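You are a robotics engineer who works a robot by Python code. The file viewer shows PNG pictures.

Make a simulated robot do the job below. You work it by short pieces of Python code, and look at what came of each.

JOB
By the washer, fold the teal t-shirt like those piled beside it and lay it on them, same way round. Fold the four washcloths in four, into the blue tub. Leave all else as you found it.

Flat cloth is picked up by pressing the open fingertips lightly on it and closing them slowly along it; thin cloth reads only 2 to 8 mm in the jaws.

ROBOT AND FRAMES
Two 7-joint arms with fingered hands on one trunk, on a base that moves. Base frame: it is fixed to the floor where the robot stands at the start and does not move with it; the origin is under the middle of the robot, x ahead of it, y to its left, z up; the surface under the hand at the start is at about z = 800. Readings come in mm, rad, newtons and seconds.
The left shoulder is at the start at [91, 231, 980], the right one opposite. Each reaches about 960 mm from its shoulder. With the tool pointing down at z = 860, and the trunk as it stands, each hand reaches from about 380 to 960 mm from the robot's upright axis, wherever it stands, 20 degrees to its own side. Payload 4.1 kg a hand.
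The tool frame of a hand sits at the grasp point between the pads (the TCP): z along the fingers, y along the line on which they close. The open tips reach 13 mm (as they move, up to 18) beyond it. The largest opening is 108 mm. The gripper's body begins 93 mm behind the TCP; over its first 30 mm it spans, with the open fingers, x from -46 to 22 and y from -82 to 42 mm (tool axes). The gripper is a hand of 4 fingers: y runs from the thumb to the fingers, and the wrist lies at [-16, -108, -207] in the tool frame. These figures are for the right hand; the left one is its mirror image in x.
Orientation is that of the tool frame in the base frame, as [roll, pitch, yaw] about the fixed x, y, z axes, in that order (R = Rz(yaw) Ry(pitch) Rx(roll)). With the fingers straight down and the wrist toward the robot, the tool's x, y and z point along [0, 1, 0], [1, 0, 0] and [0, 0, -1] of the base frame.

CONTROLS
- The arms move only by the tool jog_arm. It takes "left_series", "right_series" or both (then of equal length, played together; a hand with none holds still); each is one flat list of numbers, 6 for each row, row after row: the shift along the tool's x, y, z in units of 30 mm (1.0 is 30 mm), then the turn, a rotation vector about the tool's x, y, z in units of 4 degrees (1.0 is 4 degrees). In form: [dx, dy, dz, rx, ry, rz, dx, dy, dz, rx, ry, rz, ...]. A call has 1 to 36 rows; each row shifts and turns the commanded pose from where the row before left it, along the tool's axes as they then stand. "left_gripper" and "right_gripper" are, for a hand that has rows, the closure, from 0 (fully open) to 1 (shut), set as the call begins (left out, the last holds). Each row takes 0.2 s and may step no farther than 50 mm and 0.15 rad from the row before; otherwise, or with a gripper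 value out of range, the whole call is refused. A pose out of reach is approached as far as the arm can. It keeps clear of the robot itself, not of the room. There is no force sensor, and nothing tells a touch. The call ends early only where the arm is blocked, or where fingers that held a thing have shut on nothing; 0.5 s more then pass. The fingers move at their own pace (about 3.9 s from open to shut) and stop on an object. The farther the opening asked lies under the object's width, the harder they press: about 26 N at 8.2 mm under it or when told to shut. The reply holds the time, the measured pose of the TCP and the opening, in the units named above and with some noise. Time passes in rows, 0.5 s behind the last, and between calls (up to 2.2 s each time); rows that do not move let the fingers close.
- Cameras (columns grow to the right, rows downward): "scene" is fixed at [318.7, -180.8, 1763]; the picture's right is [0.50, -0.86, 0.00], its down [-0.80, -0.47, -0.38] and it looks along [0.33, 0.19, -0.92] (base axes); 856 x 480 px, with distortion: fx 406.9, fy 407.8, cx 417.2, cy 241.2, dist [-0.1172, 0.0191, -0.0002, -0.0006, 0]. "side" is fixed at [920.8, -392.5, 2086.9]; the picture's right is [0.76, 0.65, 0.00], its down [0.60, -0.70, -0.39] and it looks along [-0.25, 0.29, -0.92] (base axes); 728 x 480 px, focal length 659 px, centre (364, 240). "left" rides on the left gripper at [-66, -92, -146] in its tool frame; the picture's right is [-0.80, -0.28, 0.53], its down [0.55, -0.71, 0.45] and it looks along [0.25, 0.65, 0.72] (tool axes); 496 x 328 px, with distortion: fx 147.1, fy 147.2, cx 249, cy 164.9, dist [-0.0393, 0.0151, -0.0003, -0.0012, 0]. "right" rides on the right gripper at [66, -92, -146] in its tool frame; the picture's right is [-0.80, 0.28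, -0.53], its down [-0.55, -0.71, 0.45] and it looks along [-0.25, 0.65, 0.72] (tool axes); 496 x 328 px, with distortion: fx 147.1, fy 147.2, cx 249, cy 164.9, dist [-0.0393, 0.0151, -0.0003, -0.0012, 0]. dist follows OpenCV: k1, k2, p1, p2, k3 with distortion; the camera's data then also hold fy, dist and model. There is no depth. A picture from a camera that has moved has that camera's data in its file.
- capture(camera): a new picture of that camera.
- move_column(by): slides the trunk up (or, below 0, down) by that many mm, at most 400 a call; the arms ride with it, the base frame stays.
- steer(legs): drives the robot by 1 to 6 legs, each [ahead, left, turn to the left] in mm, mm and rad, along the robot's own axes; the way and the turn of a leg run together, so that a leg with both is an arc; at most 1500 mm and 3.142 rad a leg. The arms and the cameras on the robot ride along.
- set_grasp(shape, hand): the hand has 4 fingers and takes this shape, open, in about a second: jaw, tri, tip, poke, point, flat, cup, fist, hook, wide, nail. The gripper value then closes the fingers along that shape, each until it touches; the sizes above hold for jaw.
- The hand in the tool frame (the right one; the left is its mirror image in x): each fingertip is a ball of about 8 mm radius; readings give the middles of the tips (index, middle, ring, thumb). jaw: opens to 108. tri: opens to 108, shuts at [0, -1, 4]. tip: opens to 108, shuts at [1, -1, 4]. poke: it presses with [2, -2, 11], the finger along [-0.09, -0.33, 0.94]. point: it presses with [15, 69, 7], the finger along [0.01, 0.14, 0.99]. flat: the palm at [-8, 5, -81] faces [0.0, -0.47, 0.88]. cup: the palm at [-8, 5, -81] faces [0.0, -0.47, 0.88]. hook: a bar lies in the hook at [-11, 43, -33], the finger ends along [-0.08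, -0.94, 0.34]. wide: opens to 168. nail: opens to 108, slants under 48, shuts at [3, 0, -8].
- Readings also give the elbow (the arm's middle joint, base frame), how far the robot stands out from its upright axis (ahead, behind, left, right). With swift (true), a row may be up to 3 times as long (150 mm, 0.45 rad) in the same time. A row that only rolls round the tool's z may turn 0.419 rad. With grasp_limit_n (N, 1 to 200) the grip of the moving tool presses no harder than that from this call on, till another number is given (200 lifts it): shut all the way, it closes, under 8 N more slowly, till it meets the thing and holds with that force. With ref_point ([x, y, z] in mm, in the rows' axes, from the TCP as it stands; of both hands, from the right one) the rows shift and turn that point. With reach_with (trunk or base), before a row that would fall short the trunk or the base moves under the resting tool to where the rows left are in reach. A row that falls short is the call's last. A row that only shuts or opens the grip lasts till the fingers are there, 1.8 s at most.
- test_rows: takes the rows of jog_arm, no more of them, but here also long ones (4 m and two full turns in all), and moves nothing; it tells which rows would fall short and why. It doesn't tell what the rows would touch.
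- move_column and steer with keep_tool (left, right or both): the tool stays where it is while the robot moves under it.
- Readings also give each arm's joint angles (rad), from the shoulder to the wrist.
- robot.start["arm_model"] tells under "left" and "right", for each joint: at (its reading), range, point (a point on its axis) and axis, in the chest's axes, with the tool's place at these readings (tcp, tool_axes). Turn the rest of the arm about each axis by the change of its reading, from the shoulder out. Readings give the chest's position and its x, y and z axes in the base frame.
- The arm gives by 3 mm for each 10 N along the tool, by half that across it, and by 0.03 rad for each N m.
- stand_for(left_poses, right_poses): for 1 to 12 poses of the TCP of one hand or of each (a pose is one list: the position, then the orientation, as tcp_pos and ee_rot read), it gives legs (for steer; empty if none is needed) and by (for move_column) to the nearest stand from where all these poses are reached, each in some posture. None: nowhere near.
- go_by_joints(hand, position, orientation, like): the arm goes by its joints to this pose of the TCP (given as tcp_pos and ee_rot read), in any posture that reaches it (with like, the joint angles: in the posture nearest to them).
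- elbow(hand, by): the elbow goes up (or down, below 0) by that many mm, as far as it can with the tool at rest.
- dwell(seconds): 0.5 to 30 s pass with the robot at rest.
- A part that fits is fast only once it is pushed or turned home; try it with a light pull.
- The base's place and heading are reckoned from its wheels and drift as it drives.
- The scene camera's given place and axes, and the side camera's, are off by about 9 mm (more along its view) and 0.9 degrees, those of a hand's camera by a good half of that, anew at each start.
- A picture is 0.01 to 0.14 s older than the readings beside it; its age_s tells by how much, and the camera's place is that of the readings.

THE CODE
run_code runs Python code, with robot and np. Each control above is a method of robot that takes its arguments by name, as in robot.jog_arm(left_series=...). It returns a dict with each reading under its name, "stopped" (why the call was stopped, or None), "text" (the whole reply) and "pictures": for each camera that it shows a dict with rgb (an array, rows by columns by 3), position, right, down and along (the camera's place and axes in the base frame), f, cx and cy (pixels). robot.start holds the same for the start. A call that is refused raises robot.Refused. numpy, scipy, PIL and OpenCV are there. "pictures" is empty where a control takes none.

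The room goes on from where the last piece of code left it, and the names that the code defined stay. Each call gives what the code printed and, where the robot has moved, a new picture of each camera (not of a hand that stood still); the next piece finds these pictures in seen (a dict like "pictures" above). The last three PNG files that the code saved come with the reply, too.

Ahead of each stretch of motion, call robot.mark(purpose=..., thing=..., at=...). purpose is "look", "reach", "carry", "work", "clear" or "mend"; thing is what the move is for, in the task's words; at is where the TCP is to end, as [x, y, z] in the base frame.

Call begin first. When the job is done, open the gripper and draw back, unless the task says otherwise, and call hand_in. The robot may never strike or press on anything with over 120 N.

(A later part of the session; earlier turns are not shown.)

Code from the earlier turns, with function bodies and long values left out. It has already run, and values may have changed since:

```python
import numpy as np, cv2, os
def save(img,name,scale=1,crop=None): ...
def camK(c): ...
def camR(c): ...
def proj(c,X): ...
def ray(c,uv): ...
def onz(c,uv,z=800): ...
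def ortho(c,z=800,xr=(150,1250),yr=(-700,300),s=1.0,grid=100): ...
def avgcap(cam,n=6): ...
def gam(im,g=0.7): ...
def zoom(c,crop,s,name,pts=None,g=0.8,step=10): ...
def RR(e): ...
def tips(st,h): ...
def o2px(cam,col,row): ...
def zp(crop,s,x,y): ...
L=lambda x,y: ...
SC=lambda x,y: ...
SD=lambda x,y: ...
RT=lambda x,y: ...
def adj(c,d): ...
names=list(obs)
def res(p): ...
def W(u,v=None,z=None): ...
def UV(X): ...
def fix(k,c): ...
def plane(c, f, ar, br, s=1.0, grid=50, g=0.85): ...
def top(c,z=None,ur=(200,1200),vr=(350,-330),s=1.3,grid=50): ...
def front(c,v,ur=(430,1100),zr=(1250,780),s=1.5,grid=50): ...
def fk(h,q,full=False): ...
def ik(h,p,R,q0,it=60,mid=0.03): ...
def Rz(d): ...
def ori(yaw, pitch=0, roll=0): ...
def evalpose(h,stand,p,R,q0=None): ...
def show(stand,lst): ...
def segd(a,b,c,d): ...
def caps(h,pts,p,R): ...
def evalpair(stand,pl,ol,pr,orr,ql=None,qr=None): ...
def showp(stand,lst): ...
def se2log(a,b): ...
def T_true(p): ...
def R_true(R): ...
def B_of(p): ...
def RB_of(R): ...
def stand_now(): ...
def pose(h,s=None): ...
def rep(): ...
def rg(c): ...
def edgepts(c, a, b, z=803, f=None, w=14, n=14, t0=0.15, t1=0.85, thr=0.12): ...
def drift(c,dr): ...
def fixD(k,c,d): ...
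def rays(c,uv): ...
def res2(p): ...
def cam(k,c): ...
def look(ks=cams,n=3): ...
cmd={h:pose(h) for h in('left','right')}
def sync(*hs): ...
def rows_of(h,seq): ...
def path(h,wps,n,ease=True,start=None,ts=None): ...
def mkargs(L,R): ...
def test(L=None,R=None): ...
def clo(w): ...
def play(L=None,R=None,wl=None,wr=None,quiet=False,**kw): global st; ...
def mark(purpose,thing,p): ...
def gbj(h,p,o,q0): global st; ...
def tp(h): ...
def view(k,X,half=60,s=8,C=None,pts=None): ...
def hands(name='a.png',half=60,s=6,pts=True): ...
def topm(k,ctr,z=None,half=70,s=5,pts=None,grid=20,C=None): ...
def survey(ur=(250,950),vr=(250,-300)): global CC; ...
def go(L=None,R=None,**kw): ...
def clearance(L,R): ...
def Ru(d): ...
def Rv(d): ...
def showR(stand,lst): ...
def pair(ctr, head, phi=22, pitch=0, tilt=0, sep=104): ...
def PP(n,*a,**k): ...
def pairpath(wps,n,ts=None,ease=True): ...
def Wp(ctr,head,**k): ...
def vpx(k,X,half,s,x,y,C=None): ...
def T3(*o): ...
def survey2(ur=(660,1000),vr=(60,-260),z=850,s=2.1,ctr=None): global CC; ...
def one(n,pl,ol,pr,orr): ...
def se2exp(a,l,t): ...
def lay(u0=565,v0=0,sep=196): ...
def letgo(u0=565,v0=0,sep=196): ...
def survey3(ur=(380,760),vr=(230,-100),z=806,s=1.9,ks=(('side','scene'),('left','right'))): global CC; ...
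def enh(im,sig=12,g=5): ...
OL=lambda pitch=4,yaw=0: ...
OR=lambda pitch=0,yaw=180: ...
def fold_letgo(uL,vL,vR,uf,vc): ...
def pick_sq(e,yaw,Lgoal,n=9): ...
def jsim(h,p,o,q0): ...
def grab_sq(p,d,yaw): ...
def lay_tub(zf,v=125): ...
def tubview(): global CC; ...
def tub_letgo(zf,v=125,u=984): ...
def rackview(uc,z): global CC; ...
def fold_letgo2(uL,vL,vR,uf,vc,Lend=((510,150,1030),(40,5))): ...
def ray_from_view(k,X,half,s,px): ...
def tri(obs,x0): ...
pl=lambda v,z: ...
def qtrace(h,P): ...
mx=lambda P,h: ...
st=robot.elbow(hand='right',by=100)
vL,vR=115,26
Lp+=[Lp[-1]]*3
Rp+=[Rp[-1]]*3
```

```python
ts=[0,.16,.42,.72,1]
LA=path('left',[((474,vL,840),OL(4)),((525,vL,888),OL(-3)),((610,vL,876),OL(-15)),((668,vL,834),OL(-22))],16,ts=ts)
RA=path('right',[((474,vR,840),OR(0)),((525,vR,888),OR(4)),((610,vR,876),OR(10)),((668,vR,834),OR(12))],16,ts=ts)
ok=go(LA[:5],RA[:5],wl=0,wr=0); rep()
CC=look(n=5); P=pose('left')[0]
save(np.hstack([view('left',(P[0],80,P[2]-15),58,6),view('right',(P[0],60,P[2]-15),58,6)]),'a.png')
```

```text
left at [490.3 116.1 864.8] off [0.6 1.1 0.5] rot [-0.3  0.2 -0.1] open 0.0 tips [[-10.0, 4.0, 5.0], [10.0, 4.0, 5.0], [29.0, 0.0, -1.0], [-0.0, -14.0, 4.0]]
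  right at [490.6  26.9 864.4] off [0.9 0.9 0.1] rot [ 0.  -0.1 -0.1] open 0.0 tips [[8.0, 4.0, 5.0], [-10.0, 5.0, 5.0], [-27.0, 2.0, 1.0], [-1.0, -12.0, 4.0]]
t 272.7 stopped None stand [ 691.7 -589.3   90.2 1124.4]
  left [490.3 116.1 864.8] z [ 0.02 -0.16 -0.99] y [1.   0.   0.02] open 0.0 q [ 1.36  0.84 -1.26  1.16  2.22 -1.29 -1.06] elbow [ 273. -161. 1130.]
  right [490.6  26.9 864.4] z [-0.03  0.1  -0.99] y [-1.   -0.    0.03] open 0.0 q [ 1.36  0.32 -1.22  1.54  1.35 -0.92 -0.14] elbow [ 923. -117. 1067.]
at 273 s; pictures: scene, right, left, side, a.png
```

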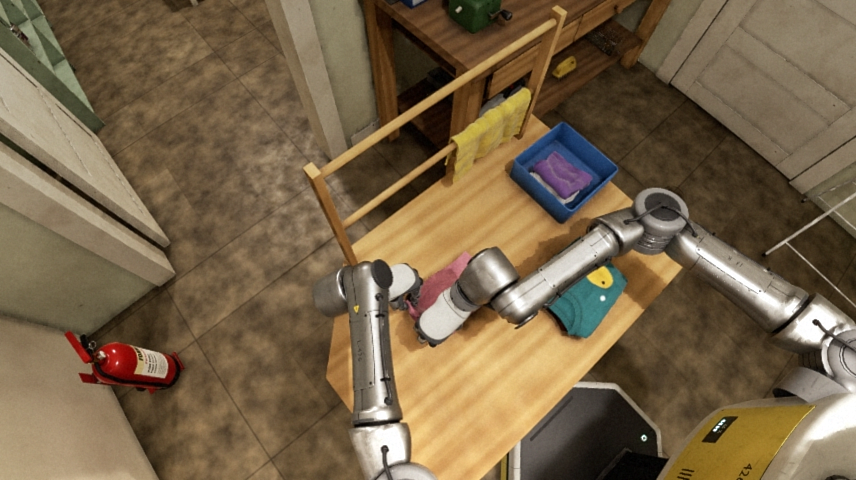

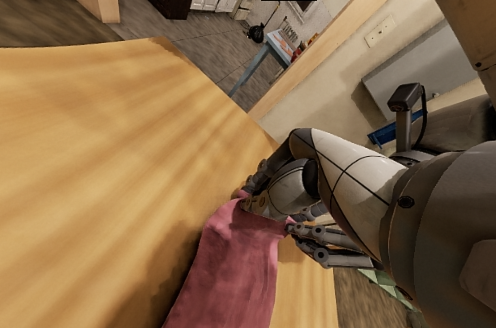

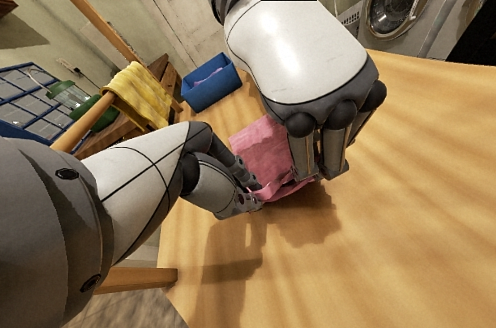

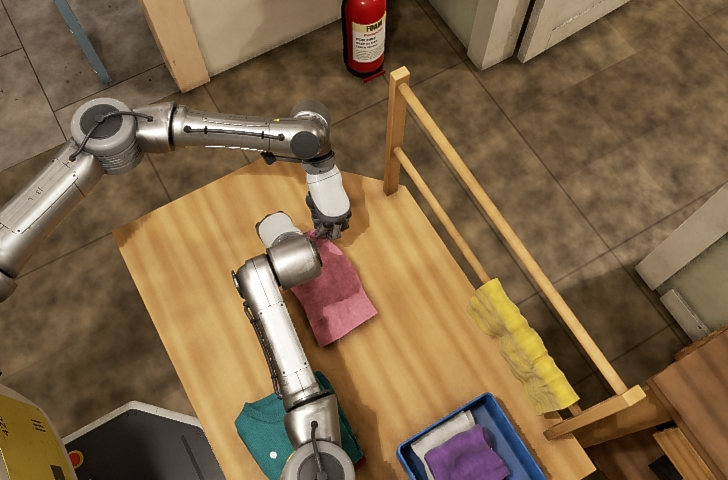

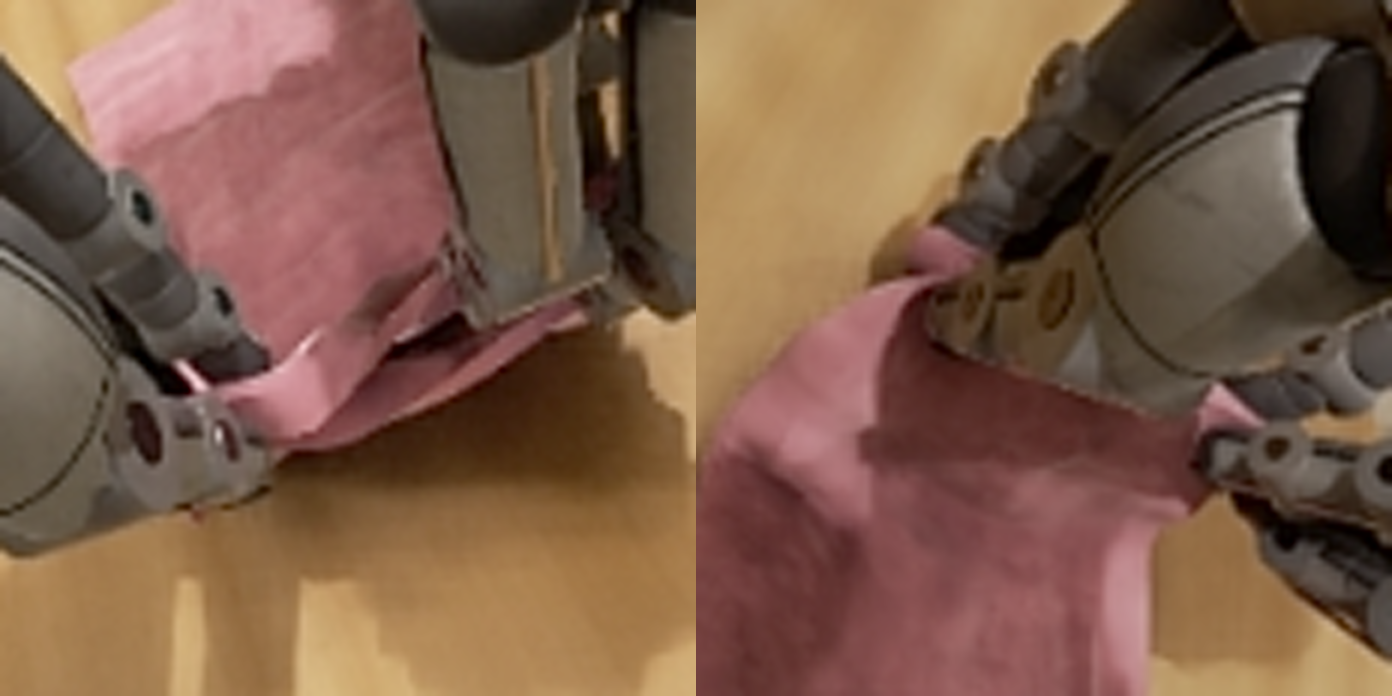

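```python
ok=go(LA[5:],RA[5:]); rep()
survey3((480,760),(200,-40),z=812,s=2.5)
hands('a.png',90,4)
```

```text
left at [670.3 115.8 833.6] off [ 2.3  0.8 -0.4] rot [-0.2  0.2  0. ] open 0.0 tips [[-9.0, 3.0, 5.0], [10.0, 4.0, 5.0], [29.0, 0.0, -1.0], [0.0, -15.0, 5.0]]
  right at [670.5  27.3 835.1] off [2.5 1.3 1.1] rot [0.1 0.1 0.2] open 0.0 tips [[8.0, 4.0, 6.0], [-10.0, 5.0, 5.0], [-27.0, 2.0, 1.0], [-1.0, -12.0, 4.0]]
t 275.4 stopped None stand [ 691.7 -589.3   90.2 1123.6]
  left [670.3 115.8 833.6] z [-0.38 -0.15 -0.91] y [ 0.93 -0.06 -0.37] open 0.0 q [ 1.55  0.37 -1.49  0.98  1.99 -1.29 -0.73] elbow [ 458. -112. 1139.]
  right [670.5  27.3 835.1] z [-0.21  0.1  -0.97] y [-0.98 -0.02  0.21] open 0.0 q [ 1.07  0.74 -1.09  1.84  1.53 -0.79 -0.47] elbow [1104. -173. 1025.]
Traceback (most recent call last):
  File "code53", line 11, in survey3
    CC=look(); save(np.vstack([np.hstack([top(CC[k],z,ur,vr,s,20) for k in kk]) for kk in ks]),'b.png')
  File "code15", line 7, in look
    def look(ks=cams,n=3): return {k:cam(k,avgcap(k,n)) for k in ks}
                                     ~~~^^^^^^^^^^^^^^^
  File "code15", line 6, in cam
    c=fixD(k,c,D[k]); return c if k in('scene','side') else drift(c,DR)
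  File "code14", line 29, in fixD
    R0=camR(P[k]); R=camR(c); return adj(c,np.r_[R.T@(R0@d[:3]),R.T@(R0@d[3:])])
            ~^^^
IndexError: only integers, slices (`:`), ellipsis (`...`), numpy.newaxis (`None`) and integer or boolean arrays are valid indices
at 278 s; pictures: scene, right, left, side
```

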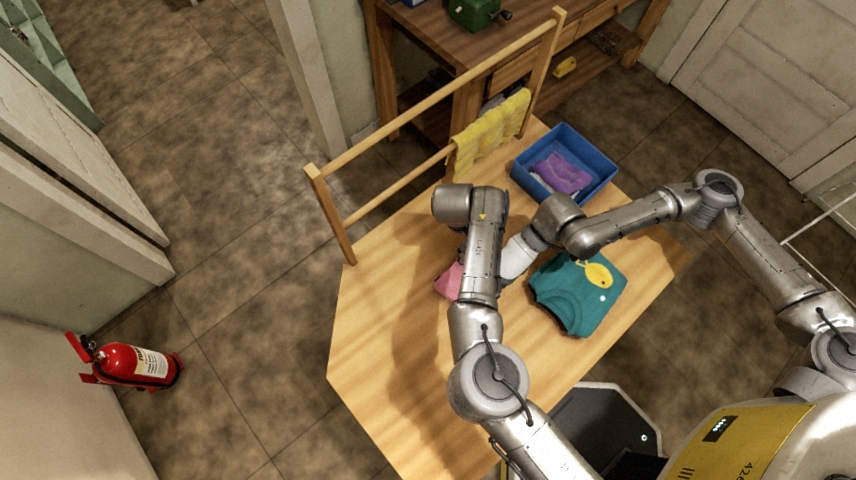

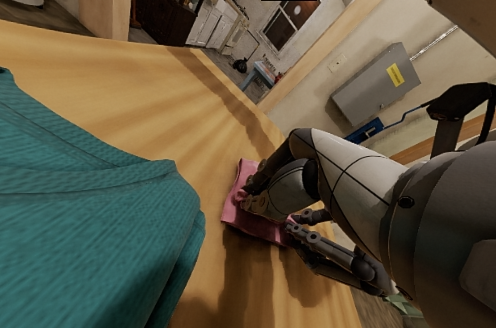

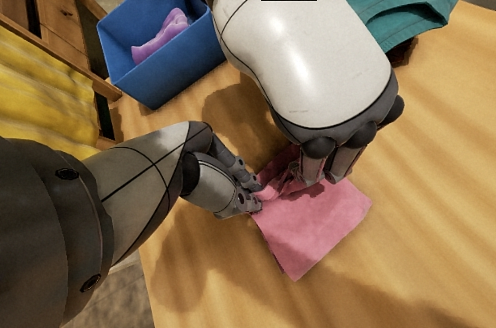

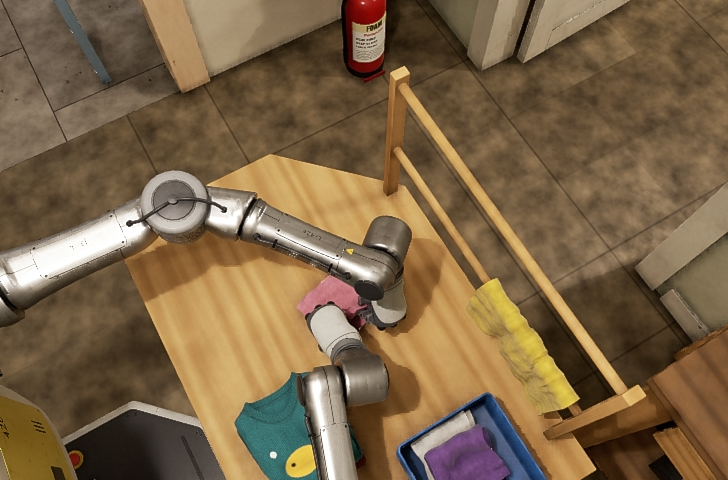

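```python
P=robot.start['pictures']
import types,dis
used={}
for n_,f_ in list(globals().items()):
    if isinstance(f_,types.FunctionType) and f_.__globals__ is globals():
        def names(co):
            s={i.argval for i in dis.get_instructions(co) if i.opname=='LOAD_GLOBAL'}
            for k_ in co.co_consts:
                if isinstance(k_,types.CodeType): s|=names(k_)
            return s
        for g_ in names(f_.__code__):
            if g_ in globals() and not callable(globals()[g_]) and not isinstance(globals()[g_],types.ModuleType): used.setdefault(g_,[]).append(n_)
print(used)
survey3((480,760),(200,-40),z=812,s=2.5)
hands('a.png',90,4)
```

```text
{'CC': ['tri', 'pl', 'view', 'topm', 'survey', 'vpx', 'T3', 'survey2', 'survey3', 'rackview', 'ray_from_view'], 'robot': ['avgcap', 'test', 'play', 'mark', 'gbj'], 'P': ['o2px', 'res', 'fix', 'fixD'], 'obs': ['res'], 'known': ['res'], 'cams': ['res', 'res2'], 'RT_': ['W', 'UV', 'R_true', 'RB_of', 'drift'], 'D': ['fix', 'cam'], 'ZT': ['top'], 'AM': ['fk', 'ik', 'evalpose'], 'QR': ['evalpair'], 'QL': ['evalpair', 'showR'], 'DR': ['T_true', 'R_true', 'B_of', 'RB_of', 'stand_now', 'cam'], 'st': ['stand_now', 'pose', 'rep', 'play', 'tp', 'clearance', 'jsim', 'f', 'qtrace'], 'TH': ['stand_now'], 'views': ['res2'], 'n0': ['res2'], 'NR': ['res2'], 'segs': ['res2'], 'cmd': ['sync', 'rows_of', 'path', 'play', 'gbj', 'clearance', 'pairpath', 'f', 'mx']}
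at 284 s; pictures: b.png, a.png
```

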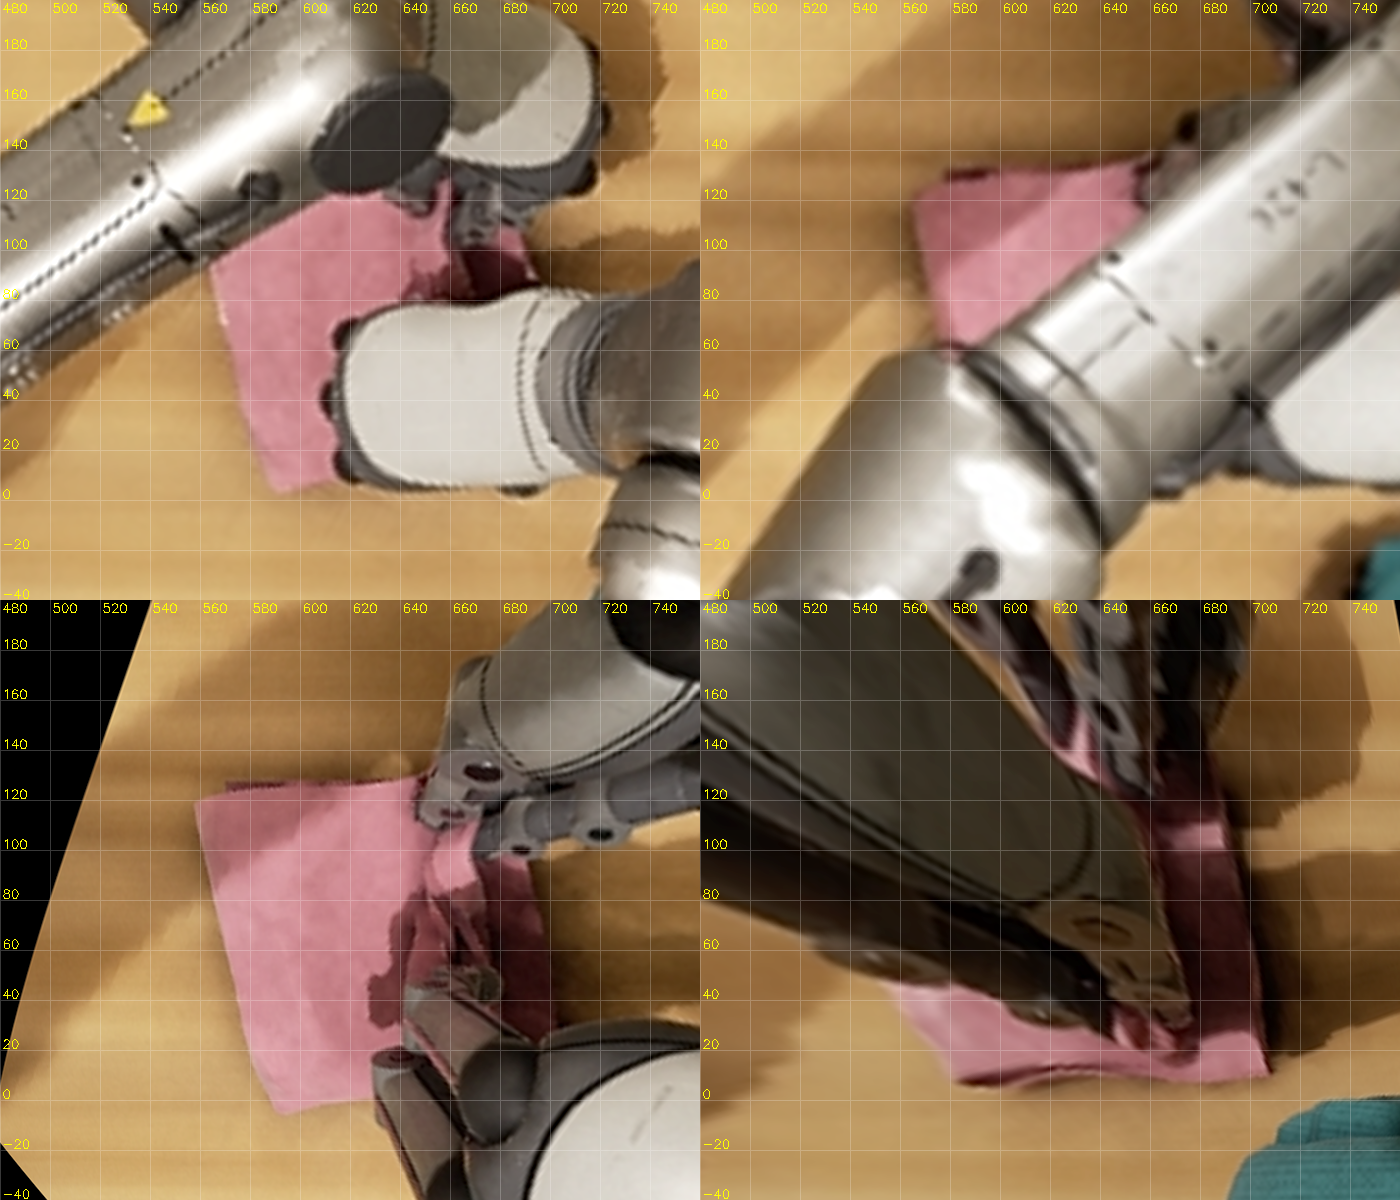

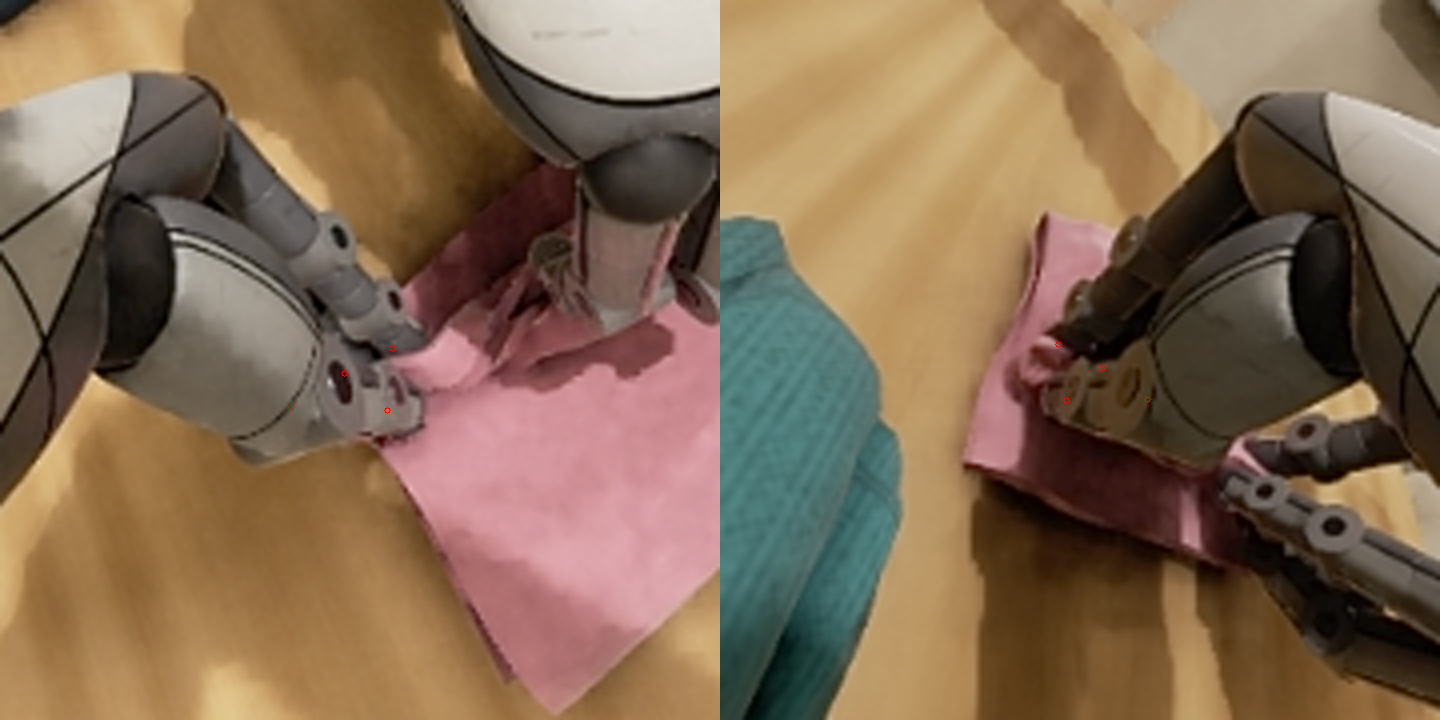

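```python
mark('clear','pink washcloth',(510,150,1030))
Lp,Rp=fold_letgo2(668,vL,vR,574,64)
print(clearance(Lp,Rp), mx(Lp,'left'))
ok=go(Lp,Rp,wl=34,wr=36); rep()
survey3((480,760),(200,-40),z=814,s=2.5)
```

```text
[37. 37. 37. 37. 37. 37. 37. 38. 40. 42. 40. 41. 44. 46. 47. 49. 57. 69. 86.] (np.float64(43.886878394504166), np.float64(0.07855474709443769))
  left at [ 510.   151.  1030.5] off [0.  1.  0.5] rot [-0.3  0.1  0.2] open 33.3 tips [[-9.0, 25.0, 3.0], [10.0, 24.0, 4.0], [28.0, 26.0, 0.0], [2.0, -26.0, 4.0]]
  right at [609.5  49.8 885.2] off [0.5 0.8 0.2] rot [-0.3 -0.1  0.2] open 37.4 tips [[8.0, 26.0, 4.0], [-10.0, 26.0, 4.0], [-27.0, 26.0, 0.0], [-2.0, -26.0, 3.0]]
t 288.9 stopped None stand [ 691.7 -589.3   90.2 1123.9]
  left [ 510.   151.  1030.5] z [ 0.07  0.05 -1.  ] y [0.76 0.64 0.08] open 33.3 q [ 1.72  1.11 -1.56  1.65  1.91 -0.72 -0.05] elbow [ 226. -214. 1263.]
  right [609.5  49.8 885.2] z [ 0.14 -0.   -0.99] y [-0.99 -0.   -0.14] open 37.4 q [ 1.4   0.5  -1.18  1.55  1.6  -1.14 -0.29] elbow [ 984. -116. 1103.]
at 289 s; pictures: scene, right, left, side, b.png
```

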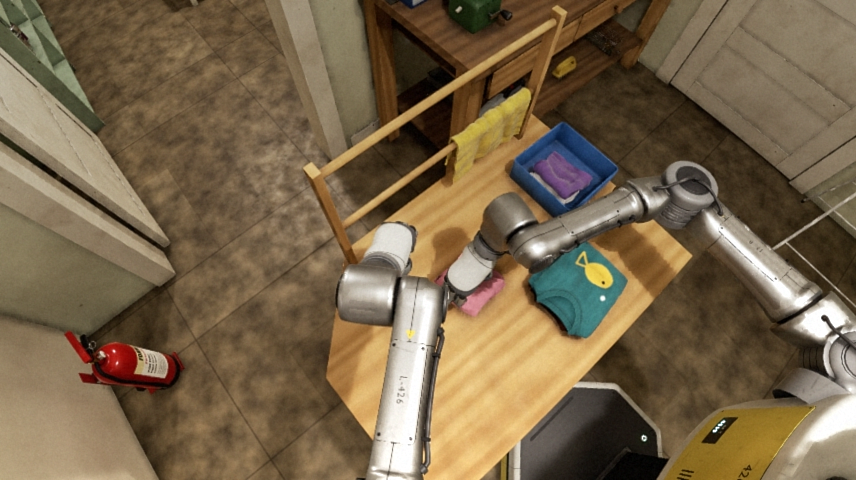

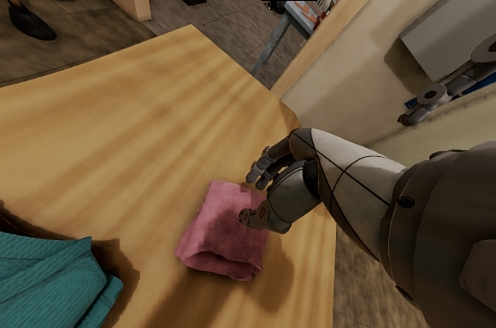

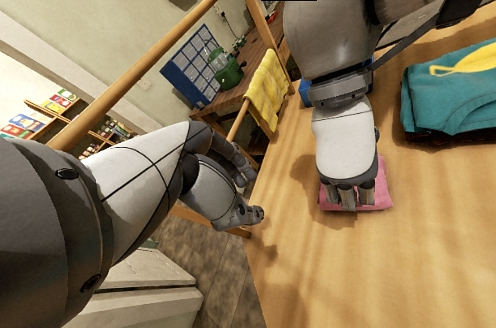

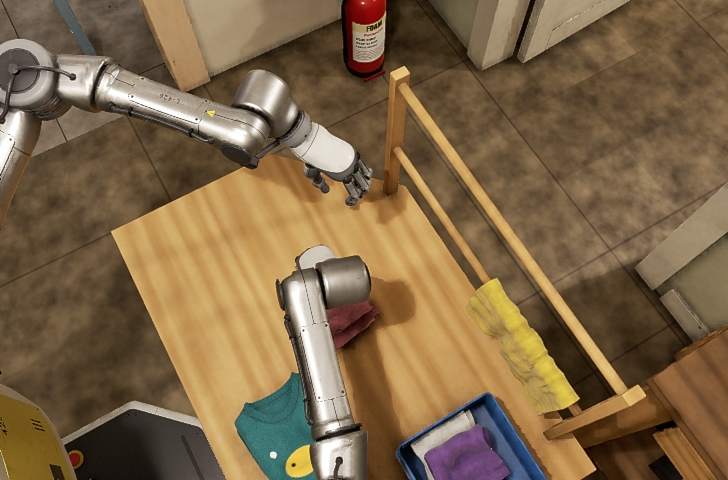

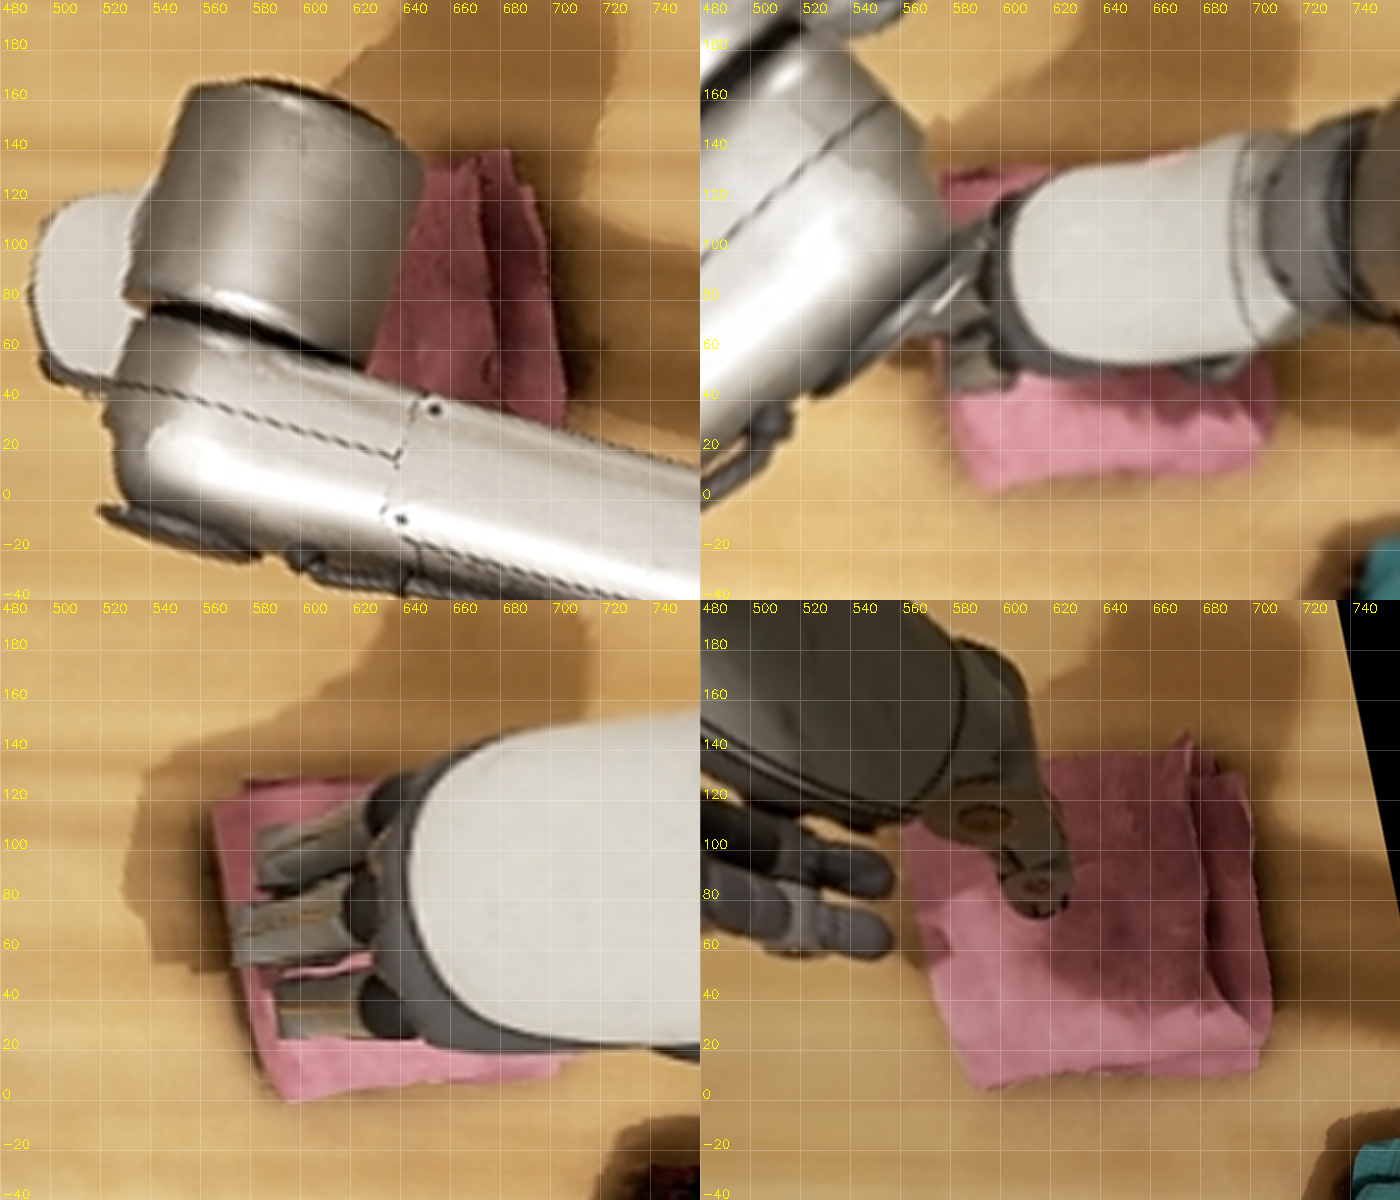

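```python
mark('reach','pink washcloth',(592,66,816))
ok,p,d=pick_sq((574,63),191,None,n=6); rep()
CC=look(); hands('a.png',70,5); print(np.round(tp('right')))
```

```text
[80. 73. 68. 67. 70. 71.]
  right at [591.9  67.1 818.6] off [0.2 0.7 2.1] rot [ 0. -0.  0.] open 37.8 tips [[8.0, 24.0, 4.0], [-10.0, 26.0, 4.0], [-27.0, 26.0, 0.0], [-2.0, -27.0, 3.0]]
t 290.5 stopped None stand [ 691.7 -589.3   90.2 1124.7]
  left [ 511.2  150.6 1031.1] z [ 0.06  0.05 -1.  ] y [0.76 0.64 0.08] open 33.3 q [ 1.72  1.1  -1.56  1.65  1.91 -0.72 -0.05] elbow [ 226. -214. 1264.]
  right [591.9  67.1 818.6] z [ 0.2   0.04 -0.98] y [-0.96 -0.19 -0.21] open 37.8 q [ 1.38  0.34 -1.24  1.3   1.64 -1.18 -0.61] elbow [ 926. -115. 1076.]
[[571.  55. 810.]
 [566.  72. 809.]
 [562.  89. 813.]
 [618.  74. 821.]]
at 290 s; pictures: scene, right, side, a.png
```

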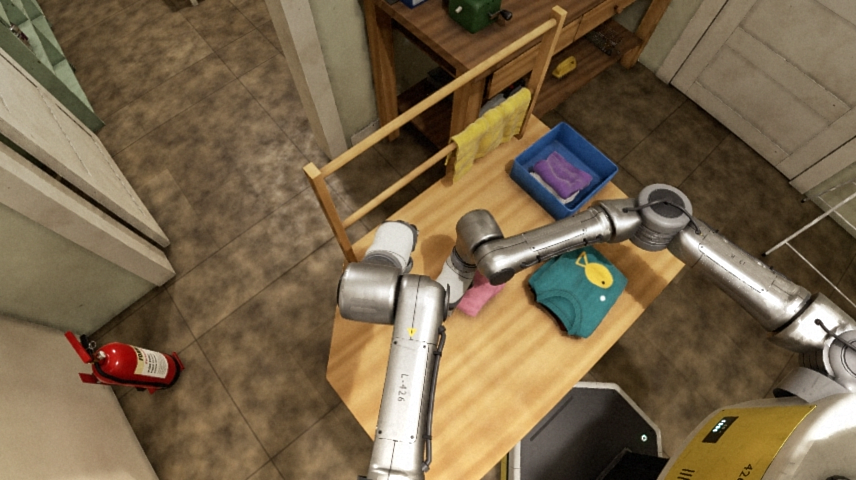

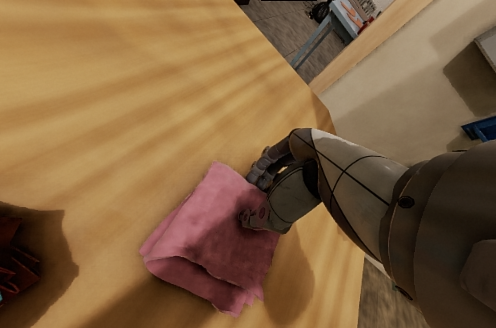

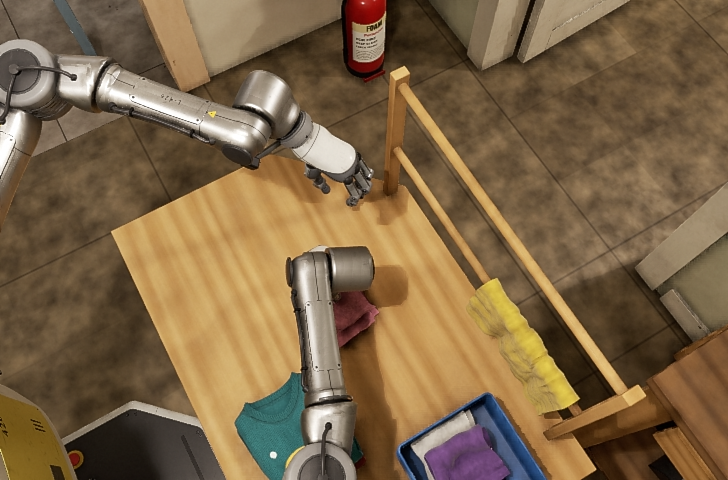

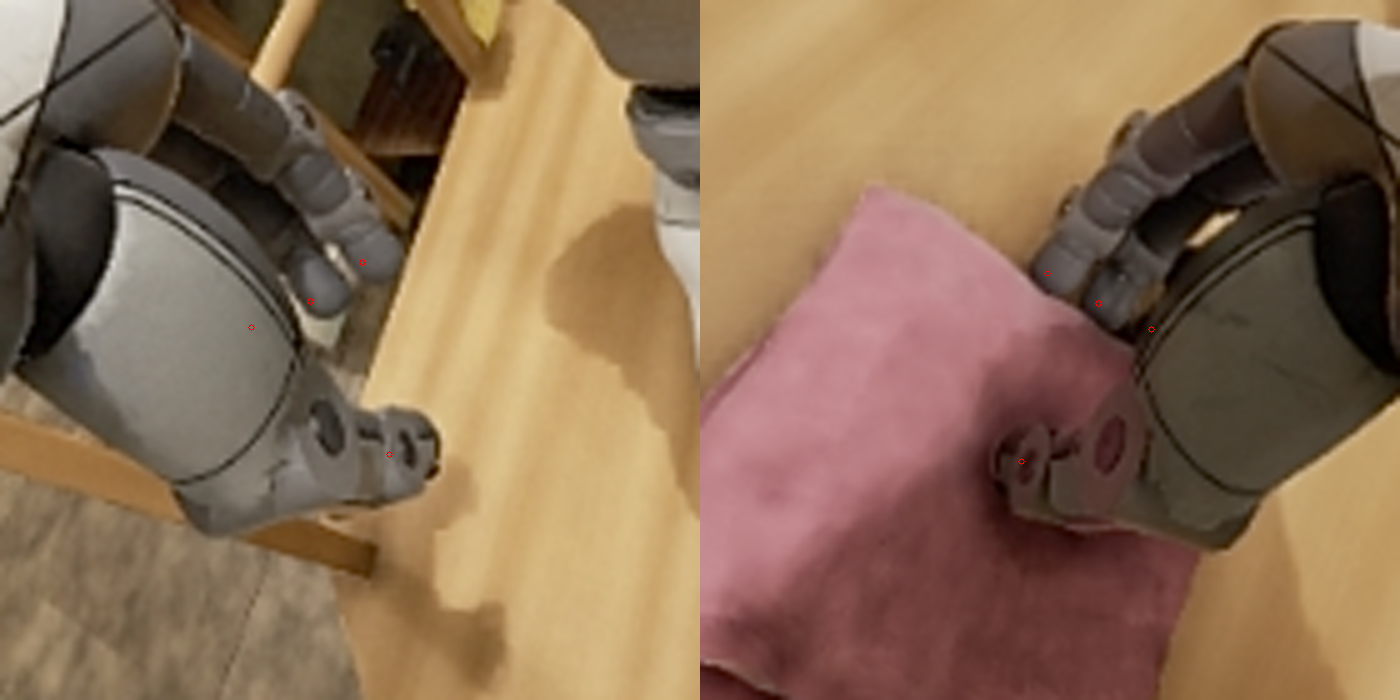

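```python
mark('carry','pink washcloth',(992,136,871))
grab_sq(p,d,191)
q=cmd['right'][0].copy()
Rp=path('right',[((q[0]+12,q[1]+2,870),(191,-22)),((q[0]+70,q[1]+14,958),(186,-20)),((880,122,1030),(180,-15))],15)
print(clearance(None,Rp))
ok=go(None,Rp); rep()
CC=look(); Xc=pose('right')[0]-[0,0,40]
save(np.vstack([np.hstack([plane(CC['left'],lambda A,B:W(np.stack([np.full_like(A,885),A,B],-1)),(240,20),(1080,860),3,20),view('right',Xc,110,3)]),
 np.hstack([view('scene',Xc,44,7.5),view('side',Xc,44,7.5)])]),'a.png')
```

```text
right at [604.8  69.3 817.1] off [0.3 0.4 1.6] rot [-0.3 -0.1  0.2] open 3.8 tips [[10.0, 5.0, 5.0], [-9.0, 8.0, 5.0], [-27.0, 2.0, 1.0], [-2.0, -24.0, 4.0]]
[ 51.  50.  54.  64.  68.  75.  84. 100. 120. 140. 163. 187. 210. 231. 248.]
  right at [ 879.9  123.5 1031.2] off [-0.1  1.5  1.2] rot [ 0.1 -0.2  0.2] open 0.0 tips [[9.0, 6.0, 5.0], [-9.0, 8.0, 6.0], [-27.0, 1.0, 1.0], [-1.0, -19.0, 4.0]]
t 297.1 stopped None stand [ 691.7 -589.3   90.2 1123.4]
  left [ 512.1  151.1 1030.8] z [ 0.06  0.05 -1.  ] y [0.76 0.64 0.08] open 33.3 q [ 1.72  1.11 -1.56  1.65  1.91 -0.72 -0.05] elbow [ 226. -214. 1263.]
  right [ 879.9  123.5 1031.2] z [ 0.26  0.   -0.96] y [-0.96 -0.   -0.26] open 0.0 q [ 1.51  0.88 -1.05  1.36  1.89 -1.54 -0.73] elbow [1102. -157. 1194.]
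at 298 s; pictures: scene, right, side, a.png
```

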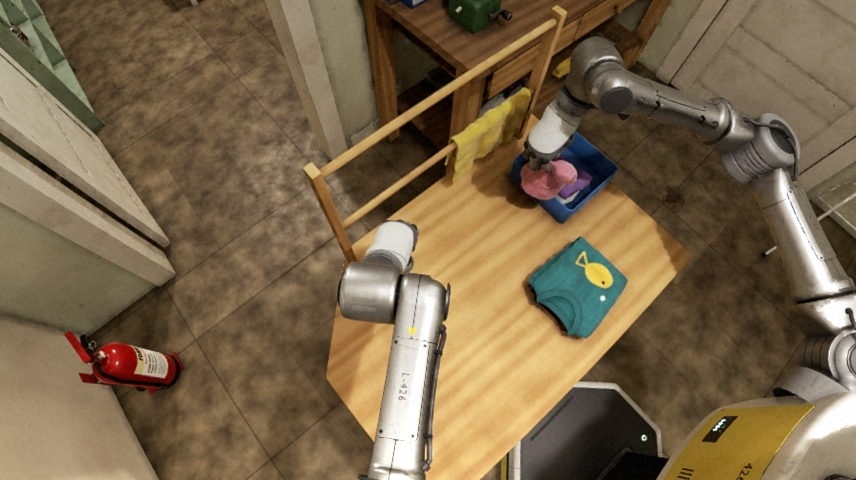

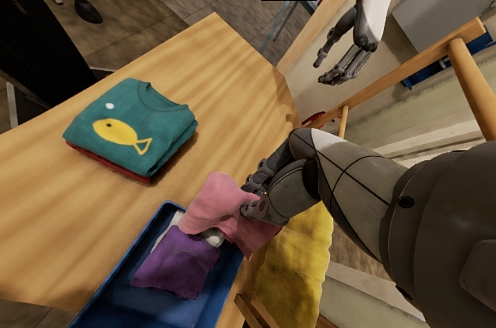

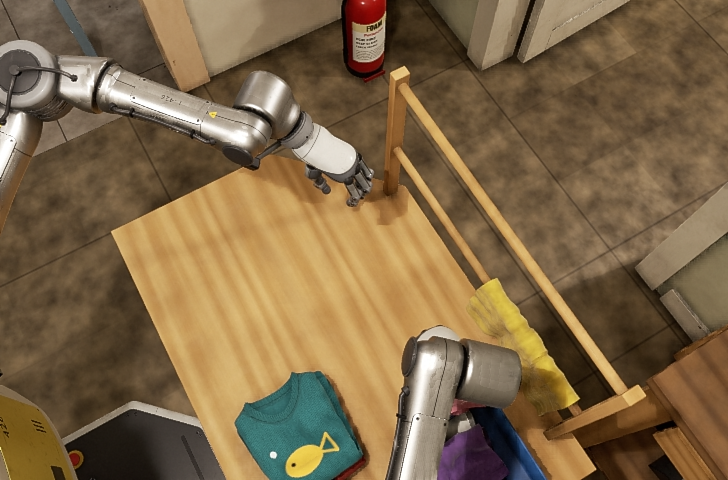

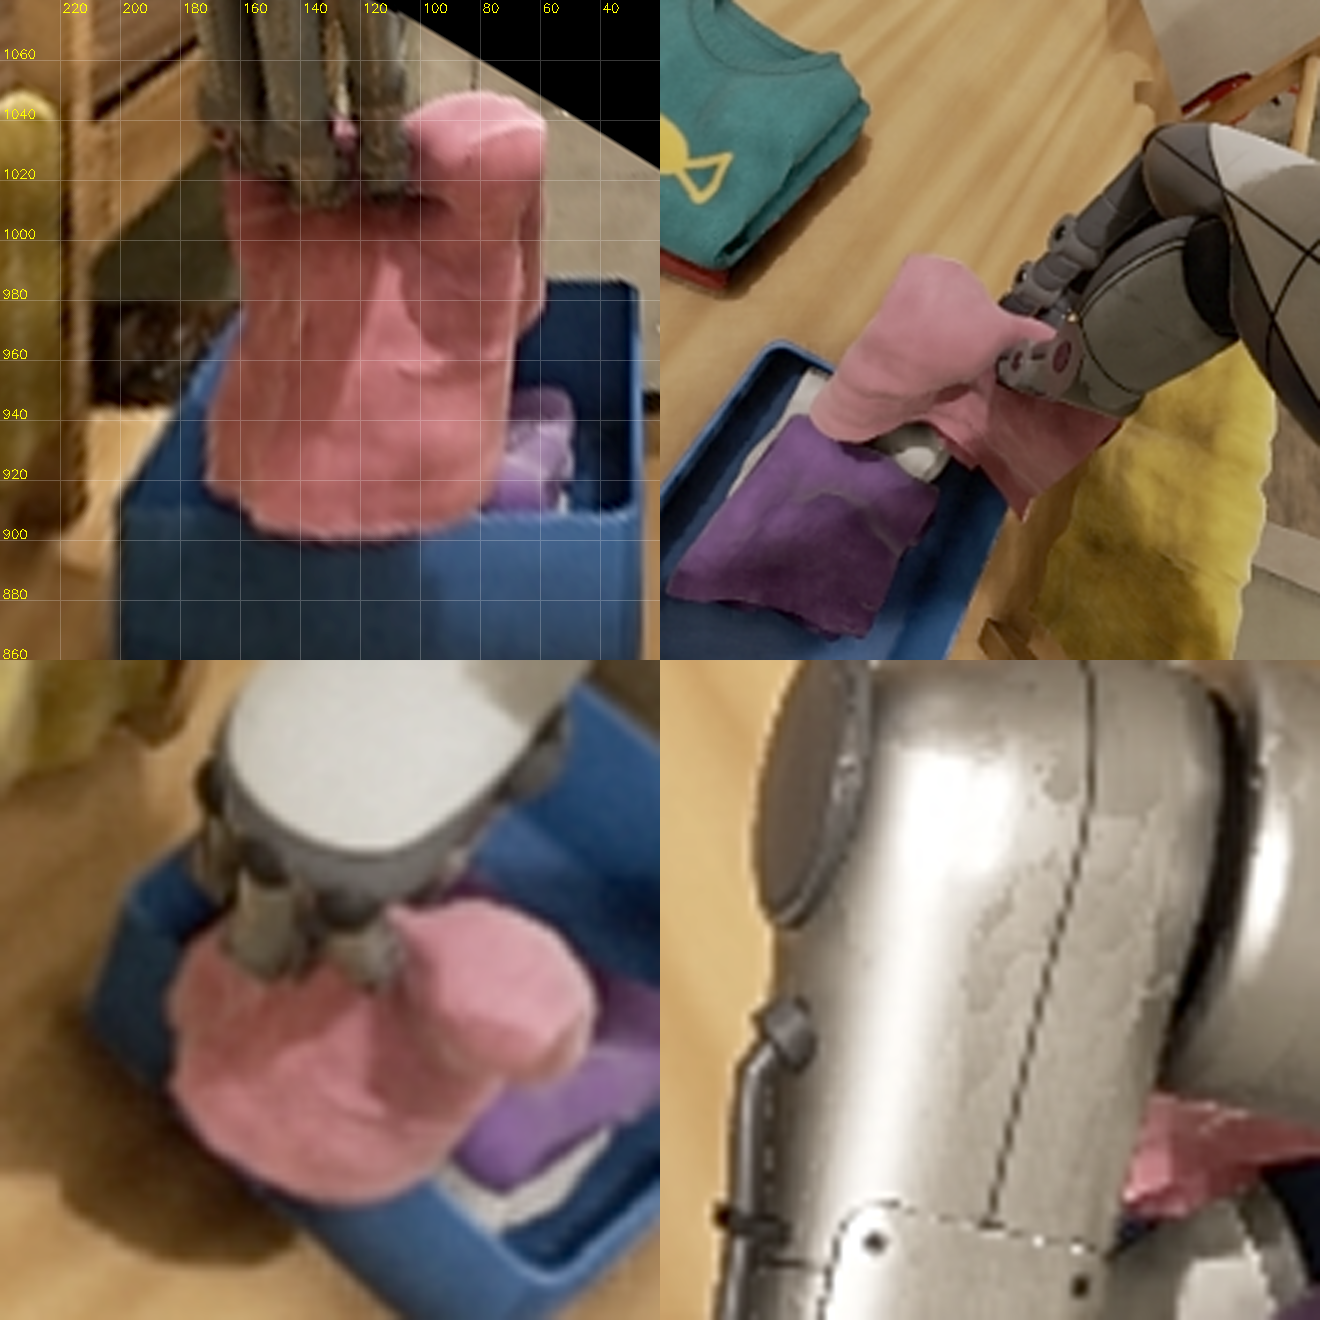

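```python
v=136
Rp=path('right',[((1005,v,1038),(180,-13)),((1066,v,1008),(180,-12)),((1074,v,970),(180,-12)),((1061,v,942),(180,-10)),((1035,v,912),(180,-8)),((1012,v,886),(180,-4)),((1001,v,874),(180,2)),((991,v,871),(180,14))],21)
print(mx(Rp,'right'))
ok=go(None,Rp); rep()
CC=look(n=5)
im=view('right',(1040,125,850),85,8); save(gam(im,0.85),'a.png')
save(np.hstack([top(CC['right'],850,(920,1130),(230,30),3.3,20),top(CC['scene'],850,(920,1130),(230,30),3.3,20)]),'b.png')
```

```text
(np.float64(28.54655849014975), np.float64(0.06749887647331913))
  right at [992.3 138.1 872.4] off [1.3 2.1 1.4] rot [-0.1 -0.2  0.3] open 0.0 tips [[9.0, 6.0, 5.0], [-9.0, 8.0, 6.0], [-27.0, 1.0, 1.0], [-0.0, -17.0, 4.0]]
t 302.9 stopped None stand [ 691.7 -589.3   90.2 1123.7]
  left [ 512.7  151.  1031. ] z [ 0.06  0.05 -1.  ] y [0.76 0.64 0.08] open 33.3 q [ 1.72  1.1  -1.56  1.64  1.91 -0.72 -0.05] elbow [ 226. -214. 1263.]
  right [992.3 138.1 872.4] z [-0.24 -0.   -0.97] y [-0.97 -0.    0.24] open 0.0 q [ 1.12  0.92 -0.83  1.    2.17 -1.45 -1.35] elbow [1154. -192. 1078.]
at 303 s; pictures: scene, right, side, a.png, b.png
```

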